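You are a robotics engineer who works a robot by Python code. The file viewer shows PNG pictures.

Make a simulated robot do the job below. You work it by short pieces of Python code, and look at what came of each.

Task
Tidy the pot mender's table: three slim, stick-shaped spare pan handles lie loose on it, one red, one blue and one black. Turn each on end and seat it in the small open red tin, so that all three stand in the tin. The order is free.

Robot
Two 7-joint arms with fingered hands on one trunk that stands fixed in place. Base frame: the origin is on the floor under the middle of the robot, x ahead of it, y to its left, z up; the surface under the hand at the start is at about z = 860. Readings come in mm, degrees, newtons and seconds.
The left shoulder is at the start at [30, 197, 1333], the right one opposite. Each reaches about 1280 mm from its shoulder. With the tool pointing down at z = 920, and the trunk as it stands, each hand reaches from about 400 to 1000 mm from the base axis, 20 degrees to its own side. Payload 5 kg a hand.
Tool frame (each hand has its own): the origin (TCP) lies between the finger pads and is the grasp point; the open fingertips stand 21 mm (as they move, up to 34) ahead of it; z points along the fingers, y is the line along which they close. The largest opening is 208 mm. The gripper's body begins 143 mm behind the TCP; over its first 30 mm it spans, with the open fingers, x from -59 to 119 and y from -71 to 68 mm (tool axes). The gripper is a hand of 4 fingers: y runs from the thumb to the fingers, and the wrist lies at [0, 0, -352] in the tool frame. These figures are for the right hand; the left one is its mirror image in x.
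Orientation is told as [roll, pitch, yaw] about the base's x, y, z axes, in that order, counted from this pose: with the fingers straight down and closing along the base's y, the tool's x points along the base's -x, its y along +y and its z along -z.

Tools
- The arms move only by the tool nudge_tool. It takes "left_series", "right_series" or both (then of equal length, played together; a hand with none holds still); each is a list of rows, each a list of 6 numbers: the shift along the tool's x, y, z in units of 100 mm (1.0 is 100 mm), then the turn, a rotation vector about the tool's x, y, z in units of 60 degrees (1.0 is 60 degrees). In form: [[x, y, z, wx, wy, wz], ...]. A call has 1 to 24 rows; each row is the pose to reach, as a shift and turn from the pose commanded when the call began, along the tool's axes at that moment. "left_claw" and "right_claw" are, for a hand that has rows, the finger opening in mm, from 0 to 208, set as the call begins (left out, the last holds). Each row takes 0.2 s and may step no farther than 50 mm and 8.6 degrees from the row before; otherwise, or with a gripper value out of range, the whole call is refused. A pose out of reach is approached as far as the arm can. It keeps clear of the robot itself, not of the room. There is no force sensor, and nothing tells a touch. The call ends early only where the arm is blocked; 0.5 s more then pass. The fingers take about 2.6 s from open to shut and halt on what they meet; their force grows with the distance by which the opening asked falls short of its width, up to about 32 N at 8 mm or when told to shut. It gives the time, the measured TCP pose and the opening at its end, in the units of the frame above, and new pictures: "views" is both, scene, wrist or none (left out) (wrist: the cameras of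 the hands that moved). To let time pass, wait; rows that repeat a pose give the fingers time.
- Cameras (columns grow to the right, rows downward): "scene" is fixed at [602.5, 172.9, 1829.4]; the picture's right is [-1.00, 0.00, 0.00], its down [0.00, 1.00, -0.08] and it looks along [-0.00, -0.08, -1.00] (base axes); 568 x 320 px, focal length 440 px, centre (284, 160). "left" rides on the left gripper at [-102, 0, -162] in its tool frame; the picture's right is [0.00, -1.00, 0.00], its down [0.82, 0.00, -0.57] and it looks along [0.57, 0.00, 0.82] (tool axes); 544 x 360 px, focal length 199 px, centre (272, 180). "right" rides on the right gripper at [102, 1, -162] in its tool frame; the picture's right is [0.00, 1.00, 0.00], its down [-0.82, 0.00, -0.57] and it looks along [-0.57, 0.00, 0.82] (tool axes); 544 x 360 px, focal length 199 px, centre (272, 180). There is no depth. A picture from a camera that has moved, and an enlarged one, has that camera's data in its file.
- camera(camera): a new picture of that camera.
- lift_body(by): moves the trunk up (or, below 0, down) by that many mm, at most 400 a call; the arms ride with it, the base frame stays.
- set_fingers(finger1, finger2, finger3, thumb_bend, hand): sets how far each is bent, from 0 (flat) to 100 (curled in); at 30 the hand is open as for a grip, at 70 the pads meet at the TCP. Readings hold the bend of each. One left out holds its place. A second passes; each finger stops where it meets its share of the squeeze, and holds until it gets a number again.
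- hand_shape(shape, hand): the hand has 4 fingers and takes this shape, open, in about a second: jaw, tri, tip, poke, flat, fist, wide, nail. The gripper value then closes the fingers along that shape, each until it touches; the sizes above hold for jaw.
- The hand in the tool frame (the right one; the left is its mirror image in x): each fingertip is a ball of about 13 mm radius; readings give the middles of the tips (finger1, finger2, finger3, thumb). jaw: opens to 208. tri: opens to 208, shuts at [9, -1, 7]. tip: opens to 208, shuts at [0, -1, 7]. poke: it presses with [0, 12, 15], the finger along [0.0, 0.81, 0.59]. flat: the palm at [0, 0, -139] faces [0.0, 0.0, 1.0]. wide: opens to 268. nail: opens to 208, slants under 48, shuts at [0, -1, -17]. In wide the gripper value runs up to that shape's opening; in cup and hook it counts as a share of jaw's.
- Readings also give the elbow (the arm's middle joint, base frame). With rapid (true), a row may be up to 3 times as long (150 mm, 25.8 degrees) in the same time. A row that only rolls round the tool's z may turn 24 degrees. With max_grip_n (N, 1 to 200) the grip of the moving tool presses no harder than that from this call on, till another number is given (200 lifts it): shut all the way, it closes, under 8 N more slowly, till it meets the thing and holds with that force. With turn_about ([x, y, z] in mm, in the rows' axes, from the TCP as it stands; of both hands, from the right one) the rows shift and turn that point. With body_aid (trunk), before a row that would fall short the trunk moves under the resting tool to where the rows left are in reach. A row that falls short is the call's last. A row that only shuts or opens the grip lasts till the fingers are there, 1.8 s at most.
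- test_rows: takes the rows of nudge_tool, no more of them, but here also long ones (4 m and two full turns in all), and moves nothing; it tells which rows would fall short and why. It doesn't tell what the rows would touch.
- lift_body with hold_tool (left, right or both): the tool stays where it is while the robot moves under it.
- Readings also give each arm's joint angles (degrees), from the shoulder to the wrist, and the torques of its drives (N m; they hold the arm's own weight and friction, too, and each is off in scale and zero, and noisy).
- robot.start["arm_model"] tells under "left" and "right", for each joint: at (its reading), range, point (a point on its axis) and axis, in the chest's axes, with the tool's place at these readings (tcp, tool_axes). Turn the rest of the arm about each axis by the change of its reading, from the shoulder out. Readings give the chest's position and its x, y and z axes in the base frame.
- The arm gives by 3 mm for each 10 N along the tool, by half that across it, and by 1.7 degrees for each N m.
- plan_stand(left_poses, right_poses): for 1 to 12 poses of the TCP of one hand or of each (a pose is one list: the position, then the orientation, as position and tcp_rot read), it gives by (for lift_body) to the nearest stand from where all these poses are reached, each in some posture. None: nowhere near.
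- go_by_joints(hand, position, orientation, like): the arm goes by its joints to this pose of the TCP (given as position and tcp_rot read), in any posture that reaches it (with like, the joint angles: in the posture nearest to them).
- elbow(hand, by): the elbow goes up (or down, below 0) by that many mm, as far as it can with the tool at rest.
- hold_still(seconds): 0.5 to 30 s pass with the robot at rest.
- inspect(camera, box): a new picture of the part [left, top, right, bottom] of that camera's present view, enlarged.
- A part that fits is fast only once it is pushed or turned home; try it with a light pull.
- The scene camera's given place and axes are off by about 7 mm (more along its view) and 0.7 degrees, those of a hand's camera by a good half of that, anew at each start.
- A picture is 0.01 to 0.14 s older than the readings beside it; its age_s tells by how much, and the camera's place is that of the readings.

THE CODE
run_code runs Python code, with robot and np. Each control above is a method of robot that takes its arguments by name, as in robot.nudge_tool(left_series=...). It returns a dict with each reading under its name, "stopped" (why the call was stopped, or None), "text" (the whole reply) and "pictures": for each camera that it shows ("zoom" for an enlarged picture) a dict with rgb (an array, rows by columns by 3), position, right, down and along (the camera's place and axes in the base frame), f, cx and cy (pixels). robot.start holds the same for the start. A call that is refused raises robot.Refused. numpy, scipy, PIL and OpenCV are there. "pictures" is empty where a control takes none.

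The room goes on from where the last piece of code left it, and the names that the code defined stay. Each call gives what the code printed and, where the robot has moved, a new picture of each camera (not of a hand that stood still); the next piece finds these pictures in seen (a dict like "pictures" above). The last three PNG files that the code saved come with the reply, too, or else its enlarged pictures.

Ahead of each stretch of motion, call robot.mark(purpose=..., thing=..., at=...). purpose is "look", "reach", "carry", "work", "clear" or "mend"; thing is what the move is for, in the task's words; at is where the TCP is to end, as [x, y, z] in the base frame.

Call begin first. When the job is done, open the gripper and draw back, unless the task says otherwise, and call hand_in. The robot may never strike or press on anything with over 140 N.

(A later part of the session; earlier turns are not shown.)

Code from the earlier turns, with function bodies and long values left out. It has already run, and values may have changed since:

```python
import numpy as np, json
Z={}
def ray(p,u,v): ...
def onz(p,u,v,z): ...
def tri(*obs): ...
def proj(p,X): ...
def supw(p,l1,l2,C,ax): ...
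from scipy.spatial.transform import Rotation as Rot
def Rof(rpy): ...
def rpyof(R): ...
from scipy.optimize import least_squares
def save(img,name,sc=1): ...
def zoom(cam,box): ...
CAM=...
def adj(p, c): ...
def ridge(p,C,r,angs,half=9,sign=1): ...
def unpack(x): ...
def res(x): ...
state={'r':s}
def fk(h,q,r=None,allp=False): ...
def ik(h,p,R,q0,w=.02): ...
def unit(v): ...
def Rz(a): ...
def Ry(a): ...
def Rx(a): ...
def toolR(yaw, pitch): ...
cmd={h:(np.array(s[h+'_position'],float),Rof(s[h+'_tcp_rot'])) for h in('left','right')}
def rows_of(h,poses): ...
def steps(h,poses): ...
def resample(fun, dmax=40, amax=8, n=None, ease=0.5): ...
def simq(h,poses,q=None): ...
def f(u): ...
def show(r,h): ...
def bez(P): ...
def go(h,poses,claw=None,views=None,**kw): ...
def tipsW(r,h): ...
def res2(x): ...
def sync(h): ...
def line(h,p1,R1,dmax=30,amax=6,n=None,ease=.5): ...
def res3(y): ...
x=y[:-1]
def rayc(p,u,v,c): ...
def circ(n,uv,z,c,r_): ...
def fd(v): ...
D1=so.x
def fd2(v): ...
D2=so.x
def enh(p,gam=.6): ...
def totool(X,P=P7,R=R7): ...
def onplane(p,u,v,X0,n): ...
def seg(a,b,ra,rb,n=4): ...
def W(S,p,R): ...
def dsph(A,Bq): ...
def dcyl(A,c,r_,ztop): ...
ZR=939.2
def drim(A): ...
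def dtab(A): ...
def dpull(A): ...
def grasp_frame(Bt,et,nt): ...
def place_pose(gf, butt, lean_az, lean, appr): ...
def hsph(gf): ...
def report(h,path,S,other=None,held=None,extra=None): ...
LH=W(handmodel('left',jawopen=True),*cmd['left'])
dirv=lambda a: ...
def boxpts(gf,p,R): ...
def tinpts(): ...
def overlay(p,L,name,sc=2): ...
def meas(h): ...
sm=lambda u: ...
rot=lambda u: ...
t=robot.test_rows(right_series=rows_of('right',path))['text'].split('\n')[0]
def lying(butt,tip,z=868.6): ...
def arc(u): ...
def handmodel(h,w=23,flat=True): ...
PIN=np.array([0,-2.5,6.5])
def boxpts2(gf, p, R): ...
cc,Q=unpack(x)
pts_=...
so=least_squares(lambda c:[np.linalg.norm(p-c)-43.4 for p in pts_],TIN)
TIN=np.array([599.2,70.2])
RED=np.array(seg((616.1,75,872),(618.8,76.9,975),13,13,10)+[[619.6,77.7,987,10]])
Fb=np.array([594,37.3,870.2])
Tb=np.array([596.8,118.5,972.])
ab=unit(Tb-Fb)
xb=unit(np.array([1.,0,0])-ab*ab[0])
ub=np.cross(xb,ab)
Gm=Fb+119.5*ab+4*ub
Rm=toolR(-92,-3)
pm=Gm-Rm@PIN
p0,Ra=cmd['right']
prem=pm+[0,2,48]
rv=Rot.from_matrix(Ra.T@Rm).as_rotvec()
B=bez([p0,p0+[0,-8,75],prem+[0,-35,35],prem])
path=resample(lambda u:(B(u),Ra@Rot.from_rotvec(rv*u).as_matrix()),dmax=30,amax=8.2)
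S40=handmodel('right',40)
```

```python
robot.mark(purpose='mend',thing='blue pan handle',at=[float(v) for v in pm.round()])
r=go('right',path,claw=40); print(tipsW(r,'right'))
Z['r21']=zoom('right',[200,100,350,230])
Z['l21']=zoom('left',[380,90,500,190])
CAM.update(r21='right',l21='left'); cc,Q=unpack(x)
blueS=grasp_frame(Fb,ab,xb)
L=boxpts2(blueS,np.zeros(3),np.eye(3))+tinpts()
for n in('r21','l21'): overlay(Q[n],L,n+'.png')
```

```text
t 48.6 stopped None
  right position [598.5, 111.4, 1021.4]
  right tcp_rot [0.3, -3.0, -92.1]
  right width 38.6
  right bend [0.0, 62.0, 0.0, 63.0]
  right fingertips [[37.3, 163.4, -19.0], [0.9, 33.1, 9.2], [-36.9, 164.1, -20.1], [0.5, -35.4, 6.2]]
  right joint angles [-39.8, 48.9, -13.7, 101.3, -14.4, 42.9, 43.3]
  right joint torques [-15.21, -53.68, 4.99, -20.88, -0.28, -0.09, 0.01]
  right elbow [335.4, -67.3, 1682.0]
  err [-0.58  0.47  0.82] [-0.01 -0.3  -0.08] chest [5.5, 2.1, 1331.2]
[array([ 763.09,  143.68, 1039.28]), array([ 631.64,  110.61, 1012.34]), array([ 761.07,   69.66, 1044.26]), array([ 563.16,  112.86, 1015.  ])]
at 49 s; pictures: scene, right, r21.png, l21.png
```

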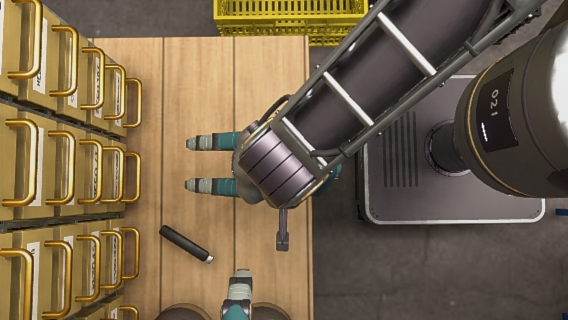

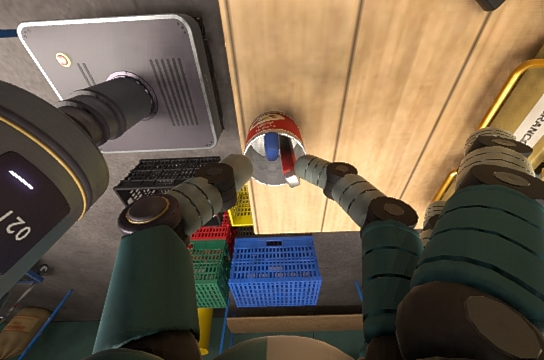

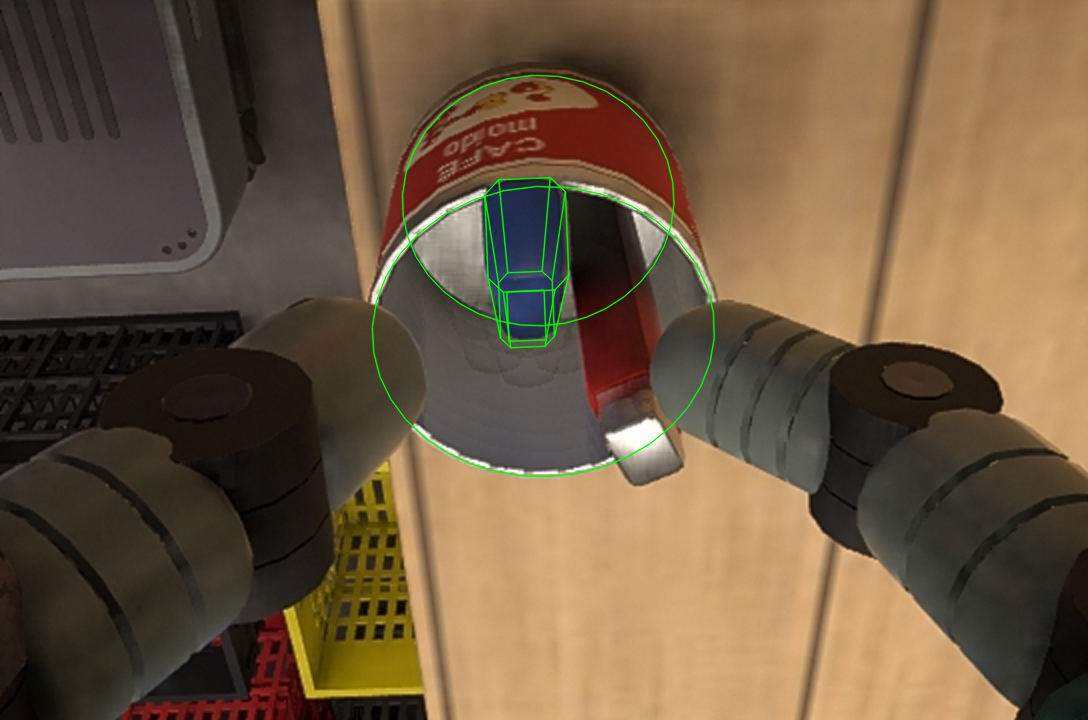

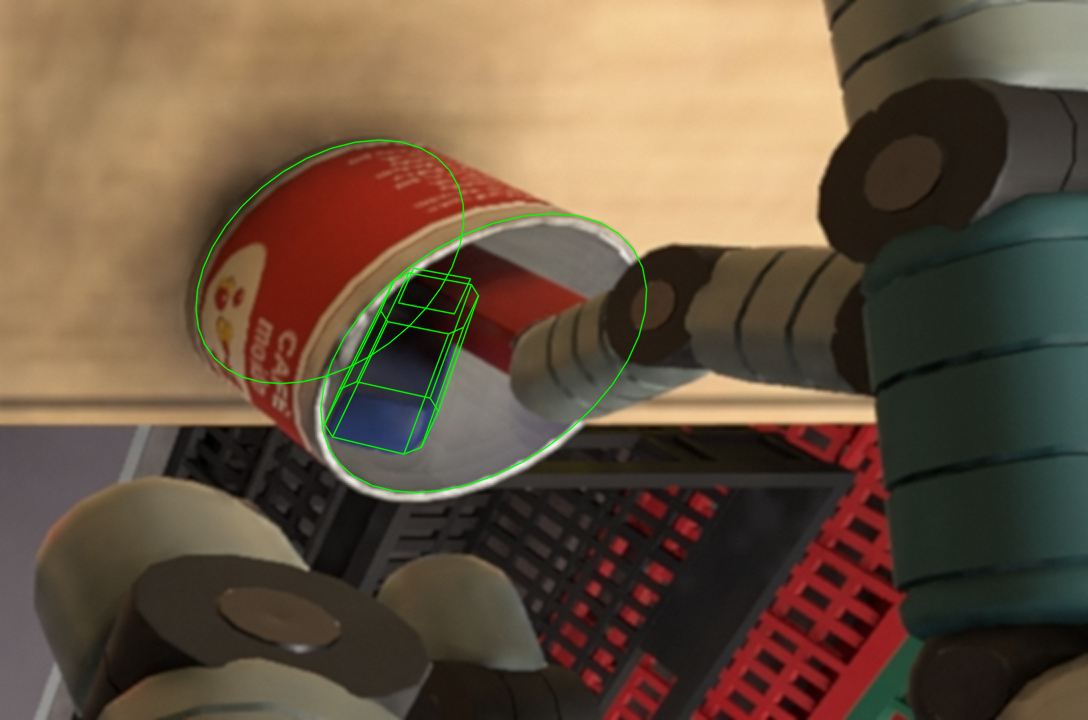

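```python
sync('right'); p0,Ra=cmd['right']
pm2=pm+[0,0.5,0.3]
path=[(p0+(pm2-p0)*np.array([u,u**2,u]),Rm) for u in (.15,.45,.75,.93,1)]
r=go('right',path); T=tipsW(r,'right'); print(T)
assert np.linalg.norm(np.array(r['right_position'])-pm2)<3
r=go('right',[cmd['right']],claw=0,max_grip_n=20); print(tipsW(r,'right'))
Z['r22']=zoom('right',[210,110,340,230])
Z['l22']=zoom('left',[380,90,500,190])
```

```text
t 50.1 stopped None
  right position [599.5, 109.1, 972.7]
  right tcp_rot [-0.3, -3.1, -92.0]
  right width 38.6
  right bend [0.0, 62.0, 0.0, 63.0]
  right fingertips [[37.3, 163.4, -19.0], [0.9, 33.1, 9.2], [-36.9, 164.1, -20.1], [0.5, -35.4, 6.2]]
  right joint angles [-38.3, 53.0, -13.7, 101.1, -14.4, 39.2, 43.2]
  right joint torques [-16.66, -55.39, 3.87, -18.76, -0.52, -0.14, 0.14]
  right elbow [356.7, -53.8, 1655.8]
  err [ 0.42 -0.33 -0.18] [-0.09  0.3  -0.02] chest [5.5, 2.2, 1331.2]
[array([764.23, 141.6 , 988.8 ]), array([632.54, 108.34, 963.29]), array([762.35,  67.59, 993.91]), array([564.1 , 110.51, 966.67])]
t 51.8 stopped None
  right position [599.3, 109.1, 972.4]
  right tcp_rot [-0.4, -3.1, -92.0]
  right width 13.4
  right bend [10.0, 68.0, 10.0, 67.0]
  right fingertips [[37.4, 147.3, -6.8], [0.2, 18.2, 7.6], [-37.0, 148.6, -7.2], [-0.2, -21.5, 4.5]]
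  right joint angles [-38.3, 53.1, -13.7, 101.1, -14.4, 39.1, 43.1]
  right joint torques [-15.87, -56.26, 4.37, -18.88, -0.59, -0.01, 0.03]
  right elbow [356.7, -53.8, 1655.8]
  err [ 0.22 -0.33 -0.48] [-0.09  0.4  -0.02] chest [5.6, 2.2, 1331.2]
[array([747.87, 141.59, 976.14]), array([617.43, 108.25, 964.67]), array([746.58,  67.32, 980.55]), array([577.77, 109.42, 968.07])]
at 52 s; pictures: scene, right, 136_zoom.png, 137_zoom.png
```

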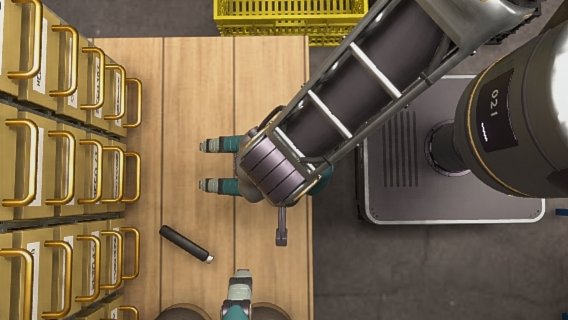

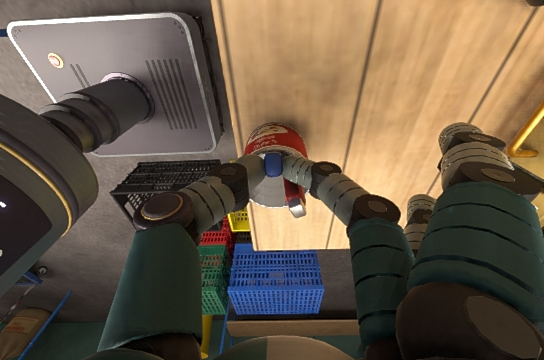

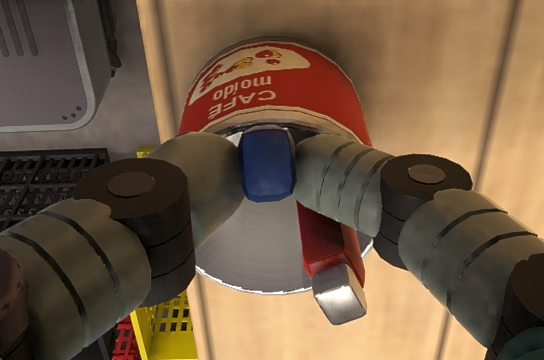

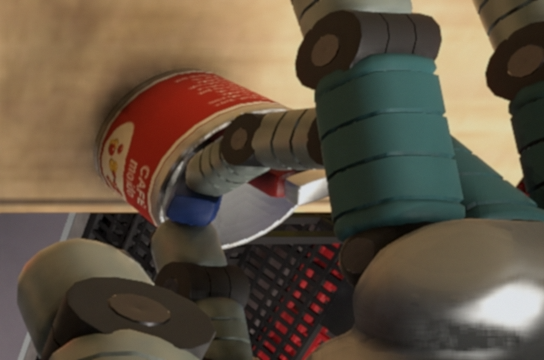

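```python
CAM.update(r22='right',l22='left'); cc,Q=unpack(x)
print('red top expected',proj(Q['r22'],[619.6,77.7,994.2]))
sync('right'); p0,Ra=cmd['right']
Tb2=Tb+[1.5,0,0]; ab2=unit(Tb2-Fb)
gfB2=grasp_frame(Ra.T@(Fb-p0),Ra.T@ab2,Ra.T@(-ub)); print(gfB2)
azB=-93
footE=np.r_[TIN,872]+14.5*dirv(azB)
pe,Re=place_pose(gfB2,footE,azB,8.5,azB+180)
rv=Rot.from_matrix(Ra.T@Re).as_rotvec(); print(np.degrees(rv))
FB=bez([Fb,Fb+[-6,12,40],[584,56,935],footE+[-8,0,50],footE])
def f(u):
    R=Ra@Rot.from_rotvec(rv*sm(np.clip((u-.02)/.8,0,1))).as_matrix(); return FB(u)-R@gfB2[0],R
path=resample(f,dmax=16,amax=6)
S17=np.r_[handmodel('right',17),handmodel('right',17,False)]
Hs=np.array(seg(gfB2[0]+gfB2[1][:,0]*8,gfB2[0]+gfB2[1][:,0]*123,9.5,10,14))
report('right',path,S17,LH,Hs,RED); print([(p+R@gfB2[0]).round() for p,R in path])
print(robot.test_rows(right_series=rows_of('right',path))['text'])
```

```text
red top expected [343.22 305.68]
(array([-66.31,  -2.05, 105.96]), array([[ 0.58,  0.02,  0.81],
       [ 0.01,  1.  , -0.02],
       [-0.81,  0.02,  0.58]]))
[-1.34 47.11  2.07]
0 [598. 111. 980.] tin 17 tab 96 blk 239 pull 129 hand 47 sticks 6 | held tin 6 tab 14 sticks 0
1 [596. 110. 995.] tin 32 tab 113 blk 243 pull 132 hand 53 sticks 8 | held tin 9 tab 26 sticks 2
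2 [ 595.  105. 1009.] tin 47 tab 125 blk 251 pull 137 hand 70 sticks 8 | held tin 11 tab 36 sticks 4
3 [ 593.   97. 1022.] tin 61 tab 135 blk 263 pull 139 hand 96 sticks 10 | held tin 12 tab 44 sticks 5
4 [ 592.   87. 1031.] tin 71 tab 141 blk 277 pull 137 hand 123 sticks 15 | held tin 13 tab 50 sticks 6
5 [ 591.   77. 1038.] tin 78 tab 144 blk 292 pull 137 hand 153 sticks 21 | held tin 13 tab 54 sticks 8
6 [ 591.   66. 1042.] tin 82 tab 145 blk 306 pull 137 hand 183 sticks 26 | held tin 13 tab 56 sticks 10
7 [ 590.   54. 1043.] tin 83 tab 143 blk 320 pull 137 hand 205 sticks 30 | held tin 14 tab 56 sticks 13
8 [ 590.   43. 1040.] tin 80 tab 138 blk 333 pull 137 hand 217 sticks 34 | held tin 14 tab 54 sticks 13
9 [ 591.   32. 1031.] tin 72 tab 127 blk 344 pull 137 hand 232 sticks 34 | held tin 12 tab 47 sticks 11
10 [ 594.   30. 1017.] tin 57 tab 112 blk 343 pull 137 hand 241 sticks 27 | held tin 11 tab 33 sticks 9
11 [ 597.   30. 1002.] tin 42 tab 97 blk 339 pull 134 hand 248 sticks 21 | held tin 9 tab 18 sticks 6
12 [598.  30. 994.] tin 34 tab 89 blk 338 pull 133 hand 252 sticks 18 | held tin 8 tab 10 sticks 5
[array([593.,  39., 877.]), array([591.,  43., 889.]), array([590.,  46., 899.]), array([589.,  48., 906.]), array([588.,  50., 912.]), array([588.,  52., 915.]), array([588.,  53., 917.]), array([588.,  54., 918.]), array([589.,  55., 916.]), array([591.,  55., 909.]), array([594.,  56., 894.]), array([597.,  56., 880.]), array([598.,  56., 872.])]
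every row is in reach
right fingertips at the last pose, as now bent (base frame): [[747.0, 40.0, 1026.0], [617.0, 34.0, 989.0], [745.0, -14.0, 975.0], [577.0, 35.0, 991.0]]
at 52 s; pictures: scene
```

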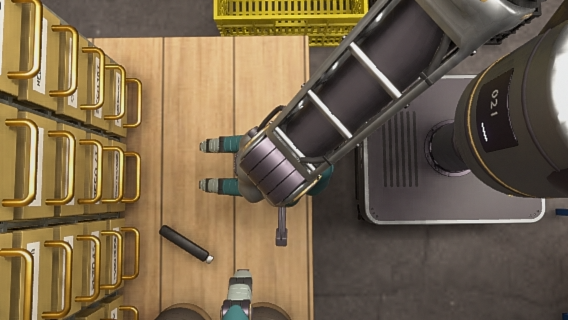

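```python
def f(u):
    R=Ra@Rot.from_rotvec(rv*sm(np.clip((u-.05)/.78,0,1))).as_matrix(); return FB(u)-R@gfB2[0],R
path=resample(f,dmax=16,amax=6)
print(min(dsph(W(S17,p,R),RED) for p,R in path[1:]),min(drim(W(Hs,p,R)) for p,R in path))
robot.mark(purpose='mend',thing='blue pan handle',at=[float(v) for v in (pe-[0,0,7]).round()])
r=go('right',path)
Z['r23']=zoom('right',[200,100,350,260])
Z['l23']=zoom('left',[380,90,510,190])
Z['s23']=zoom('scene',[244,110,324,185])
CAM.update(r23='right',l23='left',s23='scene'); cc,Q=unpack(x)
def boxpts3(gf,p,R):  # metal end down, held across the thickness
    H=gf[1]; f_=(gf[0]+130.5*H[:,0],np.c_[-H[:,0],H[:,2],H[:,1]]); return boxpts(f_,p,R)
L=boxpts3(gfB2,*meas('right'))+tinpts()
for n in('r23','l23','s23'): overlay(Q[n],L,n+'.png')
```

```text
9.59986973460012 6.467176636733779
t 55.5 stopped None
  right position [598.1, 29.6, 995.3]
  right tcp_rot [0.7, 43.9, -93.8]
  right width 13.4
  right bend [25.0, 68.0, 25.0, 67.0]
  right fingertips [[36.8, 125.4, 6.6], [0.2, 18.2, 7.6], [-37.2, 125.6, 5.1], [-0.2, -21.5, 4.5]]
  right joint angles [23.5, 44.4, 22.9, 117.9, 23.2, 20.9, -25.2]
  right joint torques [-17.41, -50.32, 15.63, -10.75, 1.37, 1.65, 0.03]
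  right elbow [369.9, -426.8, 1583.7]
  err [-0.16 -0.14  1.02] [-0.13 -0.38  0.08] chest [5.2, 0.8, 1332.4]
at 56 s; pictures: scene, right, r23.png, l23.png, s23.png
```

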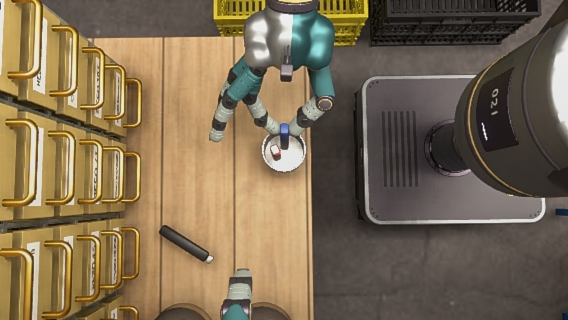

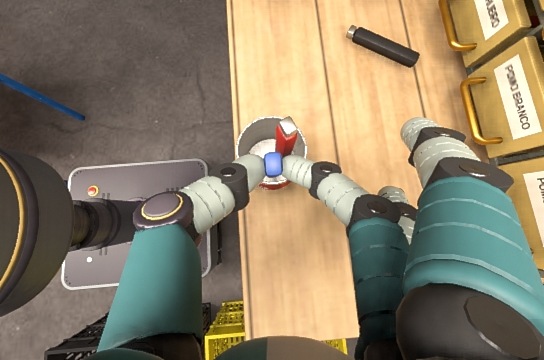

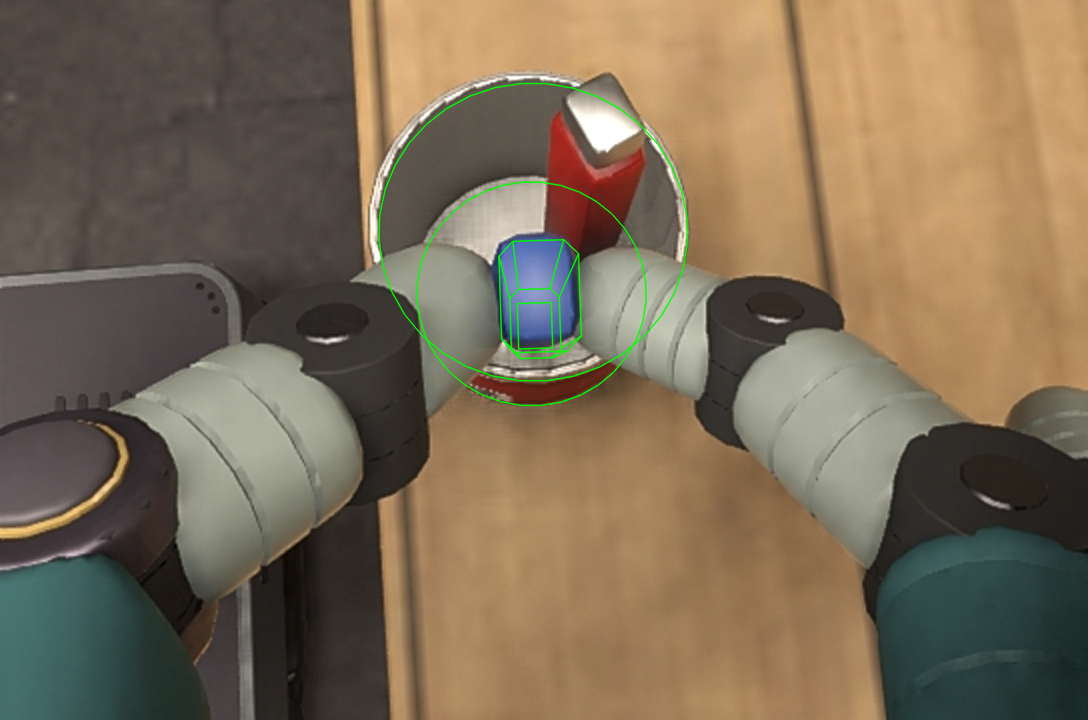

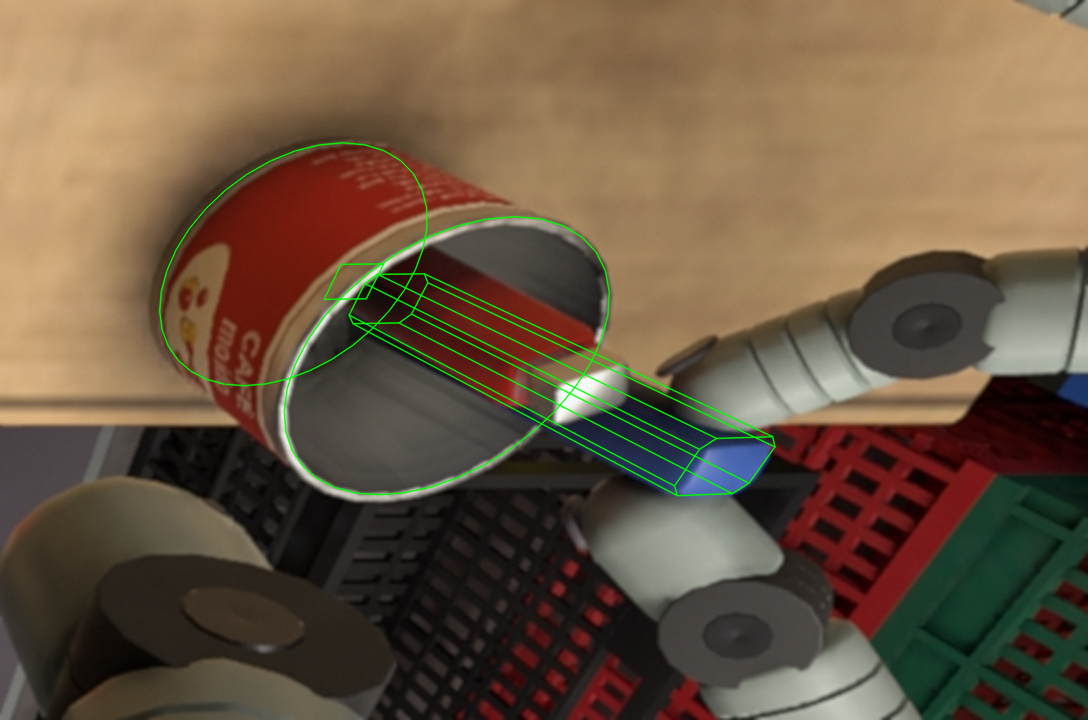

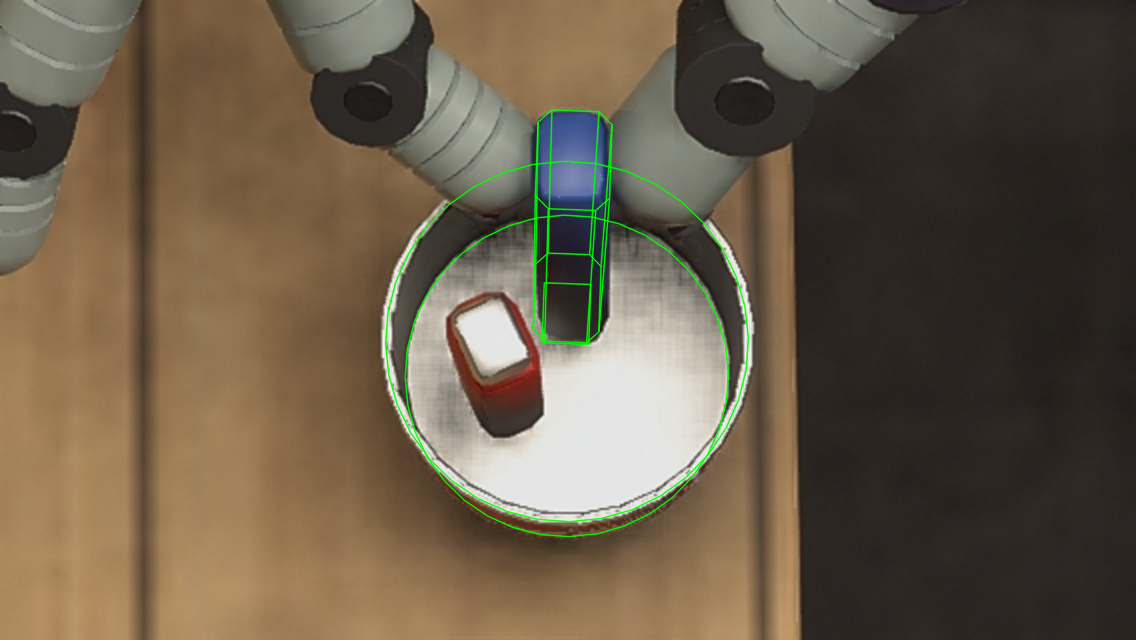

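```python
sync('right'); p0,Ra=cmd['right']
pf,Rf=place_pose(gfB2,np.r_[TIN,865.8]+13.5*dirv(azB),azB,10,azB+180)
rv=Rot.from_matrix(Ra.T@Rf).as_rotvec()
path=[(p0+(pf-p0)*u,Ra@Rot.from_rotvec(rv*u).as_matrix()) for u in (.45,.8,1)]
r=go('right',path); P,R=meas('right'); print('foot',P+R@gfB2[0])
Z['r24']=zoom('right',[200,100,350,260])
Z['l24']=zoom('left',[380,90,510,190])
Z['s24']=zoom('scene',[244,110,324,185])
```

```text
t 56.6 stopped None
  right position [597.1, 29.0, 987.7]
  right tcp_rot [0.2, 45.5, -94.6]
  right width 13.4
  right bend [25.0, 68.0, 25.0, 67.0]
  right fingertips [[36.8, 125.4, 6.6], [0.2, 18.2, 7.6], [-37.2, 125.6, 5.1], [-0.2, -21.5, 4.5]]
  right joint angles [26.3, 46.1, 24.6, 117.6, 23.7, 20.8, -27.2]
  right joint torques [-16.44, -48.23, 16.19, -8.96, 1.43, 1.99, -0.02]
  right elbow [371.6, -440.5, 1567.6]
  err [-1.05  1.45  0.34] [-0.01 -0.06 -0.38] chest [5.1, 0.7, 1332.5]
foot [597.76  58.14 866.13]
at 57 s; pictures: scene, right, 147_zoom.png, 148_zoom.png, 149_zoom.png
```

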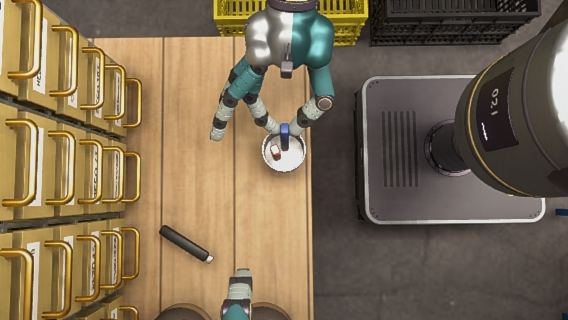

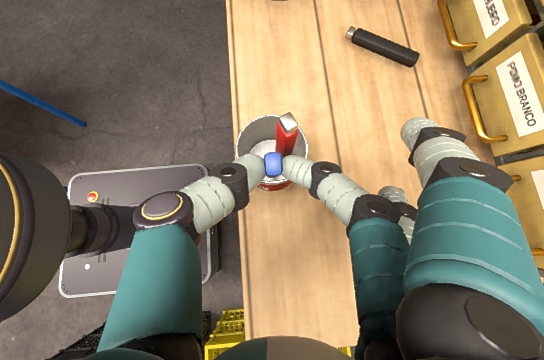

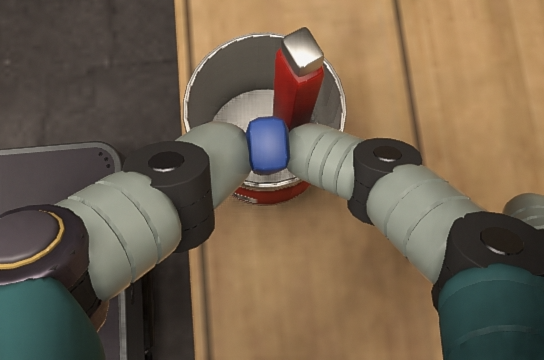

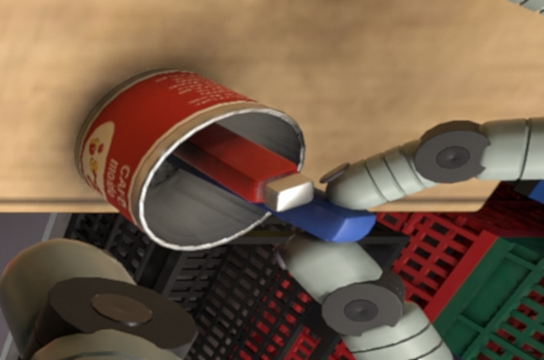

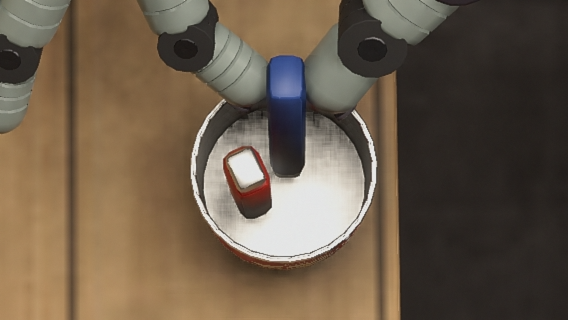

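```python
robot.mark(purpose='clear',thing='blue pan handle',at=[float(v) for v in cmd['right'][0].round()])
r=go('right',[cmd['right']],claw=40)
Z['r25']=zoom('right',[200,100,350,260])
Z['l25']=zoom('left',[380,90,510,190])
Z['s25']=zoom('scene',[244,110,324,185])
```

```text
t 58.2 stopped None
  right position [597.4, 28.6, 987.6]
  right tcp_rot [0.2, 45.5, -94.6]
  right width 40.8
  right bend [0.0, 62.0, 0.0, 62.0]
  right fingertips [[36.9, 164.3, -19.8], [-0.4, 32.5, 8.2], [-36.6, 163.3, -18.7], [-0.3, -34.8, 4.9]]
  right joint angles [26.4, 46.1, 24.6, 117.6, 23.7, 20.8, -27.2]
  right joint torques [-17.71, -48.53, 16.04, -9.42, 1.12, 2.02, -0.06]
  right elbow [371.6, -440.5, 1567.6]
  err [-0.75  1.05  0.24] [-0.01 -0.06 -0.38] chest [5.2, 0.7, 1332.5]
at 58 s; pictures: scene, right, 152_zoom.png, 153_zoom.png, 154_zoom.png
```

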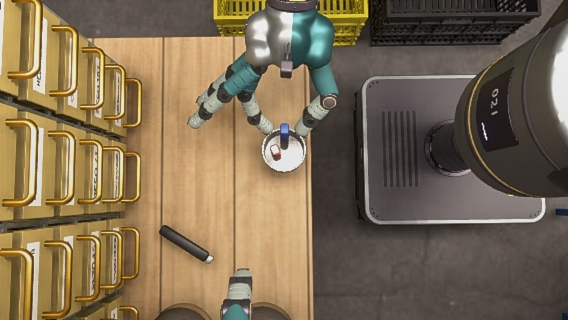

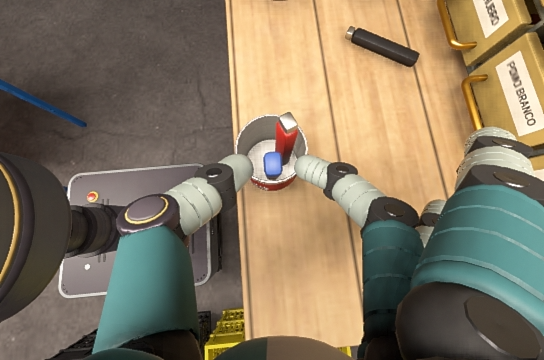

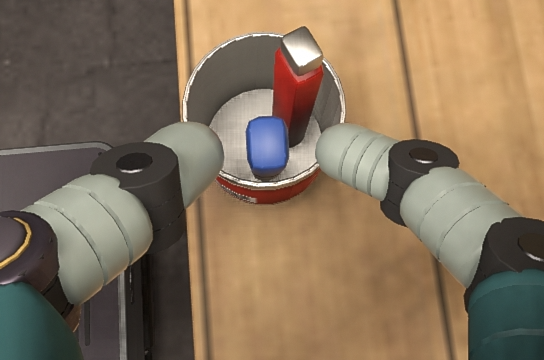

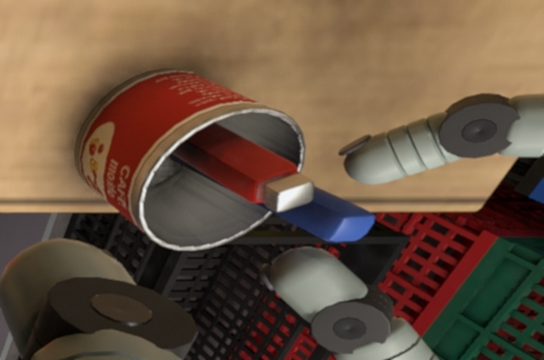

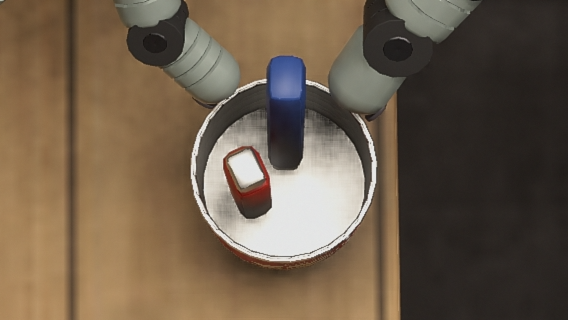

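```python
CAM.update(r25='right',l25='left',s25='scene'); cc,Q=unpack(x)
rt=tri((Q['r25'],302,48),(Q['l25'],291,192),(Q['s25'],245,168)); bt=tri((Q['r25'],268,144),(Q['l25'],352,228),(Q['s25'],286,76)); print(rt,bt)
print('blue foot inner',onz(Q['s25'],286,169,880),'red foot',[onz(Q['s25'],u,v,866) for u,v in[(249,218),(271,209)]])
RED=np.array(seg((616,75.5,872),(616,75.5,975),13,13,10)+[[616,75.5,987,10]])
BLUE=np.array(seg((598,54,872),bt[0]-[0,0,8],10,13,10)); STK=np.r_[RED,BLUE]
black=lying([866.3,231.1],[756.9,300.2])
blocks=[[np.r_[D[:2],z]+68*dirv(a) for a in range(0,361,10)] for D in(D1,D2) for z in(860,930)]
overlay(Q['r17'],blocks+boxpts(black,np.zeros(3),np.eye(3)),'r17.png')
yawK=np.degrees(np.arctan2(black[1][1,0],black[1][0,0]))-360; print(yawK)
Gk=black[0]+103*black[1][:,0]; Gk[2]=878
for w_ in (36,44):
  for tl in (0,6,12,20):
    R=toolR(yawK,tl); print(w_,tl,R[:,2],end=' '); report('left',[(Gk-R@PIN,R)],handmodel('left',w_),None,None,STK)
```

```text
(array([616.3,  76. , 991.5]), [0.6, 0.5, 0.9]) (array([597. ,  34.4, 992.8]), [0.4, 1.0, 0.8])
blue foot inner [597.64  62.73 880.  ] red foot [array([617.08,  86.29, 866.  ]), array([605.65,  81.78, 866.  ])]
-212.27761473137008
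36 0 [ 0.  0. -1.] 0 [778. 284. 884.] tin 52 tab 2 blk 17 pull 47 sticks 70
36 6 [ 0.09 -0.06 -0.99] 0 [777. 284. 884.] tin 52 tab 3 blk 13 pull 64 sticks 71
36 12 [ 0.18 -0.11 -0.98] 0 [777. 285. 884.] tin 52 tab 3 blk 9 pull 82 sticks 71
36 20 [ 0.29 -0.18 -0.94] 0 [776. 285. 884.] tin 52 tab 3 blk 5 pull 93 sticks 71
44 0 [ 0.  0. -1.] 0 [778. 284. 884.] tin 52 tab 2 blk 16 pull 47 sticks 70
44 6 [ 0.09 -0.06 -0.99] 0 [777. 284. 884.] tin 52 tab 3 blk 12 pull 64 sticks 71
44 12 [ 0.18 -0.11 -0.98] 0 [777. 285. 884.] tin 52 tab 3 blk 8 pull 82 sticks 71
44 20 [ 0.29 -0.18 -0.94] 0 [776. 285. 884.] tin 52 tab 3 blk 3 pull 91 sticks 71
at 58 s; pictures: r17.png
```

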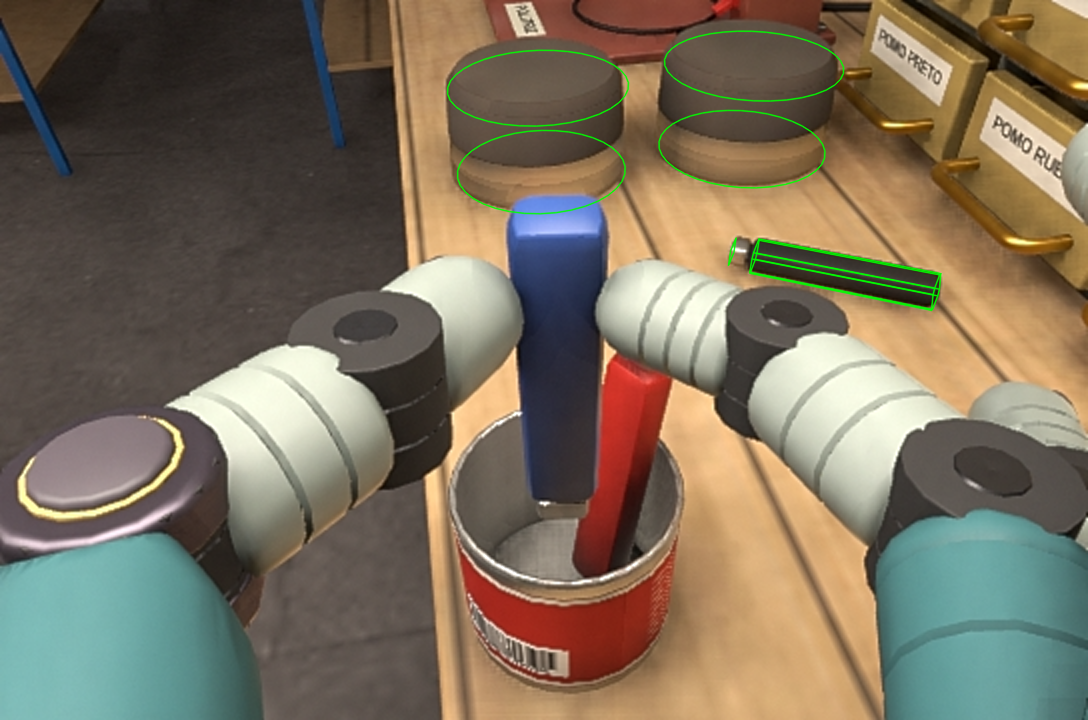

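```python
D1[:2]=[646,460]; D2[:2]=[816,459]
sync('right'); p0,Ra=cmd['right']
p1=p0+[5,-125,110]
path=line('right',p1,Ra,dmax=32,ease=.4)
report('right',path[:3],handmodel('right',40),None,None,STK)
robot.mark(purpose='clear',thing='blue pan handle',at=[float(v) for v in p1.round()])
r=go('right',path)
robot.mark(purpose='reach',thing='black pan handle',at=[777,284,885])
r=robot.hand_shape(shape='tip',hand='left'); show(r,'left')
Z['s26']=zoom('scene',[244,110,324,185])
# plan the left hand's way
sync('left'); p0,Ra=cmd['left']
RK=toolR(yawK,8); pK=Gk-RK@PIN; preK=pK-52*RK[:,2]+[0,-3,0]
B=bez([p0,p0+[10,-70,-40],[735,295,1040],preK])
yend=-198
path=resample(lambda u:(B(u),toolR(yend*u,8*u)),dmax=35,amax=8.55,n=24,ease=.62)
print(len(path),steps('left',path))
RH=W(handmodel('right',40),*cmd['right'])
report('left',path,np.r_[handmodel('left',44),handmodel('left',120)],RH,None,STK); q=simq('left',path+[(pK,RK)])
```

```text
0 [598.  20. 995.] tin 37 tab 107 blk 358 pull 134 sticks 5
1 [ 599.   -2. 1014.] tin 61 tab 125 blk 382 pull 133 sticks 24
2 [ 599.  -23. 1033.] tin 87 tab 144 blk 407 pull 129 sticks 47
t 60.1 stopped None
  right position [606.2, -98.3, 1095.5]
  right tcp_rot [-0.1, 45.8, -94.5]
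  right width 41.2
  right bend [0.0, 62.0, 0.0, 62.0]
  right fingertips [[36.9, 164.3, -19.8], [-0.4, 32.5, 8.2], [-37.1, 165.4, -20.9], [-0.3, -34.8, 4.9]]
  right joint angles [32.9, 31.5, 23.1, 114.3, 21.7, 40.7, -25.9]
  right joint torques [-15.84, -47.5, 12.88, -13.72, 2.49, 1.87, -0.09]
  right elbow [277.1, -462.7, 1649.6]
  err [ 3.8 -1.9 -2.1] [0.32 0.19 0.31] chest [5.0, 0.4, 1332.4]
t 61.0 stopped None
  left position [662.9, 409.8, 1162.1]
  left tcp_rot [0.0, 0.1, 0.0]
  left width 207.6
  left bend [3.0, 30.0, 3.0, 26.0]
  left fingertips [[-36.8, 159.3, -16.7], [0.8, 117.4, 7.9], [36.7, 160.1, -15.9], [-0.6, -119.9, 6.0]]
  left joint angles [5.2, 24.2, -9.1, 94.4, -18.6, 58.1, 85.9]
  left joint torques [-10.62, -47.39, 5.99, -11.48, 0.2, -0.11, -0.18]
  left elbow [261.3, 364.5, 1717.6]
  err [ 0.2 -0.5 -0.7] [ 0.1  0.1 -0. ] chest [5.6, 0.0, 1331.4]
24 (np.float64(14.153847642671824), np.float64(8.52673203935857))
0 [ 664.  404. 1159.] tin 291 tab 277 blk 196 pull 125 hand 386 sticks 280
1 [ 666.  396. 1153.] tin 281 tab 271 blk 190 pull 121 hand 378 sticks 270
2 [ 668.  387. 1147.] tin 272 tab 265 blk 184 pull 119 hand 372 sticks 262
3 [ 671.  379. 1140.] tin 265 tab 258 blk 177 pull 108 hand 367 sticks 255
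4 [ 674.  371. 1133.] tin 259 tab 251 blk 171 pull 91 hand 364 sticks 250
5 [ 678.  364. 1126.] tin 253 tab 244 blk 165 pull 77 hand 363 sticks 246
6 [ 682.  356. 1118.] tin 249 tab 236 blk 158 pull 66 hand 348 sticks 244
7 [ 687.  349. 1110.] tin 246 tab 228 blk 151 pull 51 hand 333 sticks 243
8 [ 692.  343. 1101.] tin 244 tab 219 blk 145 pull 40 hand 321 sticks 243
9 [ 697.  337. 1092.] tin 243 tab 210 blk 140 pull 32 hand 311 sticks 244
10 [ 702.  331. 1083.] tin 243 tab 201 blk 135 pull 28 hand 300 sticks 246
11 [ 707.  325. 1073.] tin 243 tab 191 blk 123 pull 18 hand 292 sticks 248
12 [ 713.  320. 1063.] tin 241 tab 181 blk 111 pull 12 hand 287 sticks 245
13 [ 718.  315. 1052.] tin 239 tab 170 blk 99 pull 14 hand 285 sticks 234
14 [ 724.  310. 1042.] tin 230 tab 160 blk 88 pull 21 hand 270 sticks 222
15 [ 730.  306. 1031.] tin 210 tab 149 blk 77 pull 32 hand 252 sticks 203
16 [ 736.  302. 1019.] tin 186 tab 137 blk 67 pull 45 hand 239 sticks 182
17 [ 741.  298. 1007.] tin 162 tab 125 blk 59 pull 51 hand 230 sticks 160
18 [747. 295. 995.] tin 138 tab 113 blk 55 pull 58 hand 228 sticks 138
19 [753. 292. 983.] tin 114 tab 101 blk 50 pull 71 hand 231 sticks 116
20 [758. 290. 970.] tin 92 tab 88 blk 35 pull 87 hand 232 sticks 96
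21 [763. 288. 957.] tin 72 tab 75 blk 24 pull 101 hand 234 sticks 80
22 [768. 286. 944.] tin 57 tab 62 blk 15 pull 89 hand 242 sticks 69
23 [771. 285. 936.] tin 50 tab 54 blk 11 pull 82 hand 248 sticks 65
3 [ 671.  379. 1140.] [  8.  27.  -3.  94. -23.  58.  61.] 0.0 elbow [ 286.  369. 1701.]
7 [ 687.  349. 1110.] [ 10.  31.   3.  94. -29.  57.  35.] 0.0 elbow [ 310.  371. 1682.]
11 [ 707.  325. 1073.] [ 12.  35.   9.  95. -37.  54.   9.] 0.0 elbow [ 334.  375. 1659.]
15 [ 730.  306. 1031.] [ 15.  39.  14.  95. -44.  50. -18.] 0.0 elbow [ 356.  387. 1630.]
19 [753. 292. 983.] [ 21.  44.  20.  95. -51.  45. -48.] 0.0 elbow [ 374.  411. 1590.]
23 [771. 285. 936.] [ 27.  50.  26.  92. -56.  44. -78.] 0.0 elbow [ 388.  442. 1538.]
24 [777. 284. 884.] [ 30.  56.  28.  88. -58.  44. -93.] 0.0 elbow [ 403.  454. 1490.]
at 61 s; pictures: scene, right, 158_zoom.png
```

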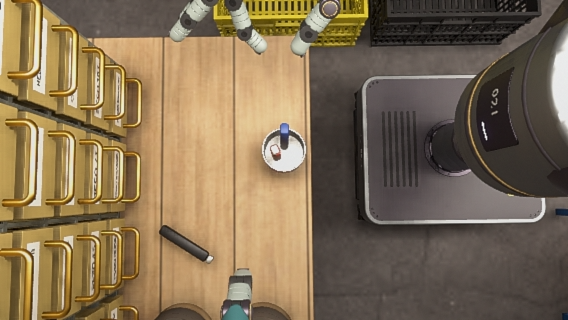

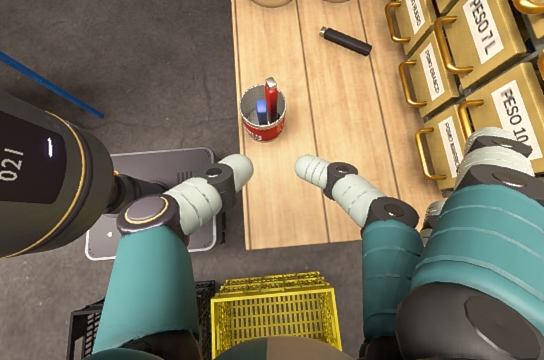

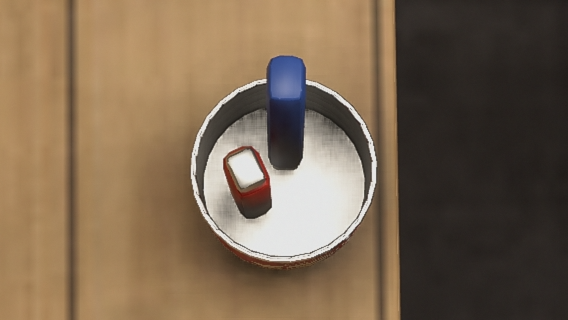

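```python
preK=pK-58*RK[:,2]+[0,-3,0]
B=bez([p0,p0+[-5,-70,-40],[680,305,1050],preK])
path=resample(lambda u:(B(u),toolR(yend*u,8*u)),dmax=35,amax=8.55,n=24,ease=.62)
SL=handmodel('left',44)
m=[min(f(W(SL,p,R)) for p,R in path) for f in(dpull,drim,lambda A:dcyl(A,D2[:2],68,941),lambda A:dcyl(A,D1[:2],68,941))]; print(m,steps('left',path)); assert min(m)>25
t=robot.test_rows(left_series=rows_of('left',path))['text'].split('\n')[0]; print(t); assert 'every row' in t
r=go('left',path,claw=44); print(tipsW(r,'left'))
Z['l27']=zoom('left',[190,90,350,230])
Z['r27']=zoom('right',[290,0,410,90])
Z['s27']=zoom('scene',[140,200,260,300])
```

```text
[np.float64(39.518332410442724), np.float64(51.33485280989605), np.float64(40.069892317943264), np.float64(75.2336820628916)] (np.float64(17.516001401793602), np.float64(8.52673203935857))
left hand would fall short: row 22, 23, 24 (row 22: joint 7 at its end (1 is at the shoulder); short by 2.0 mm and 34.0 degrees; another posture of the arm reaches the last pose; with body_aid the robot looks for a place from which the rows are in reach)
Traceback (most recent call last):
  File "code58", line 6, in <module>
    t=robot.test_rows(left_series=rows_of('left',path))['text'].split('\n')[0]; print(t); assert 'every row' in t
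                                                                                                 ^^^^^^^^^^^^^^^^
AssertionError
at 61 s; pictures: scene
```

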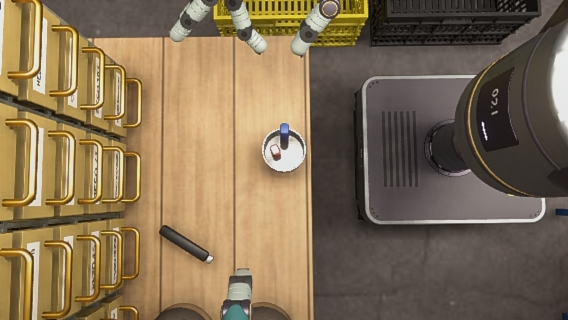

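```python
def rows_of(h,poses):
    p0,Rc=cmd[h]; out=[]; prev=np.zeros(3)
    for p,R in poses:
        v=Rot.from_matrix(Rc.T@R).as_rotvec(); n=np.linalg.norm(v)
        if n>1e-6:
            alt=v/n*(n-2*np.pi)
            if np.linalg.norm(alt-prev)<np.linalg.norm(v-prev): v=alt
        prev=v; out.append([float(a) for a in np.r_[Rc.T@(p-p0)/100,np.degrees(v)/60]])
    return out
print(np.array(rows_of('left',path))[-5:])
t=robot.test_rows(left_series=rows_of('left',path))['text'].split('\n')[0]; print(t); assert 'every row' in t
r=go('left',path,claw=44); print(tipsW(r,'left'))
Z['l27']=zoom('left',[190,90,350,230])
Z['r27']=zoom('right',[290,0,410,90])
Z['s27']=zoom('scene',[140,200,260,300])
```

```text
[[-0.7  -1.14  1.72 -0.17  0.02  2.78]
 [-0.8  -1.17  1.85 -0.18  0.01  2.92]
 [-0.9  -1.2   1.98 -0.2  -0.01  3.06]
 [-1.01 -1.22  2.11 -0.22 -0.02  3.2 ]
 [-1.08 -1.24  2.2  -0.23 -0.04  3.29]]
every row is in reach
t 67.0 stopped None
  left position [769.1, 283.8, 944.3]
  left tcp_rot [-0.1, 8.0, 162.0]
  left width 45.3
  left bend [0.0, 62.0, 0.0, 61.0]
  left fingertips [[-36.9, 163.9, -19.7], [0.3, 35.6, 8.4], [36.8, 163.7, -20.0], [-0.2, -37.0, 5.0]]
  left joint angles [26.2, 48.4, 25.3, 93.1, -55.0, 43.6, -77.9]
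  left joint torques [-13.64, -57.78, 13.42, -7.39, 0.49, -0.54, -0.15]
  left elbow [381.8, 439.6, 1552.8]
  err [-1.19 -1.98  2.43] [ 0.09 -0.03  0.01] chest [6.0, -0.1, 1331.1]
[array([681.12, 140.02, 958.39]), array([759.51, 249.5 , 935.96]), array([750.55, 117.67, 968.94]), array([781.  , 318.85, 939.38])]
at 67 s; pictures: scene, left, 164_zoom.png, 165_zoom.png, 166_zoom.png
```

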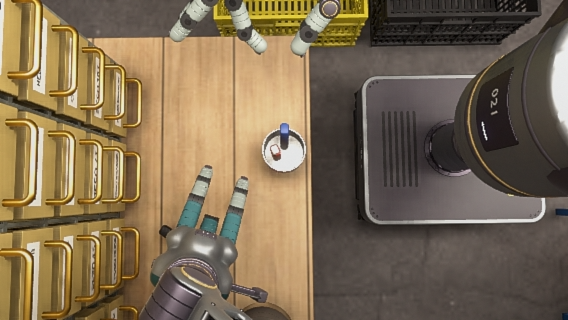

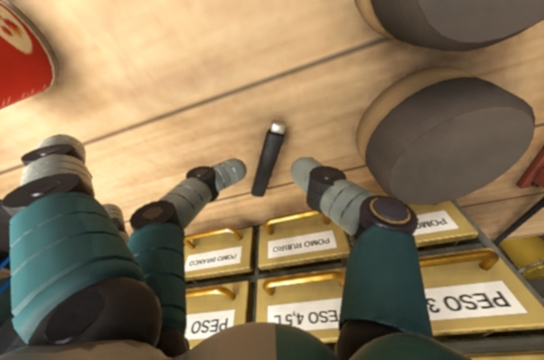

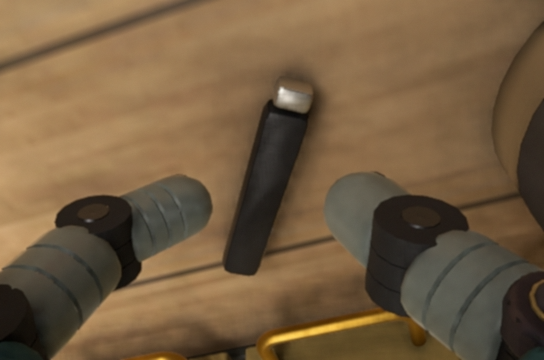

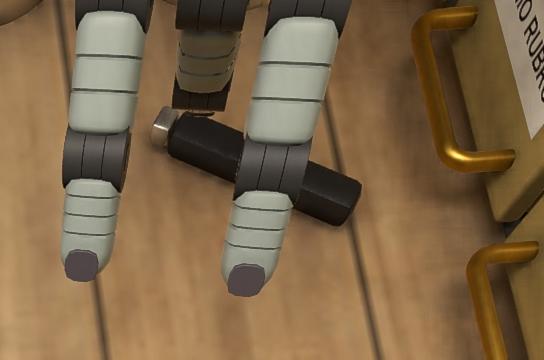

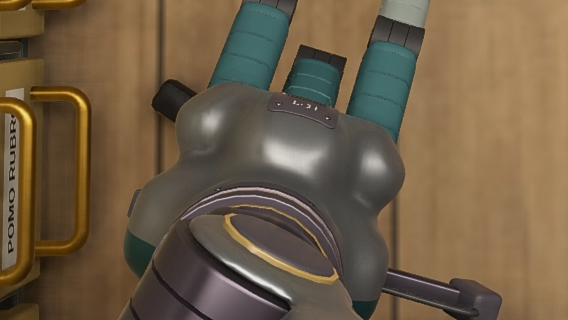

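```python
r27=state['r']; T27=tipsW(r27,'left')
CAM.update(l27='left',r27='right',s27='scene'); cc,Q=unpack(x)
def ball(c,r_,p):
    d=unit(c-p['position']); a=unit(np.cross(d,[0,0,1])); b=np.cross(d,a)
    return [c+r_*(a*np.cos(t)+b*np.sin(t)) for t in np.linspace(0,2*np.pi,30)]
blocks=[[np.r_[D[:2],z]+68*dirv(a) for a in range(0,361,10)] for D in(D2,) for z in(860,930)]
L=boxpts(black,np.zeros(3),np.eye(3))
overlay(Q['l27'],L+[ball(T27[1],12.5,Q['l27']),ball(T27[3],15,Q['l27'])],'l27.png')
overlay(Q['r27'],L+[ball(T27[i],12.5,Q['r27']) for i in(0,2)],'r27.png')
overlay(adj(seen['left'],cc['left']),blocks,'lf.png')
```

```text
at 67 s; pictures: l27.png, r27.png, lf.png
```

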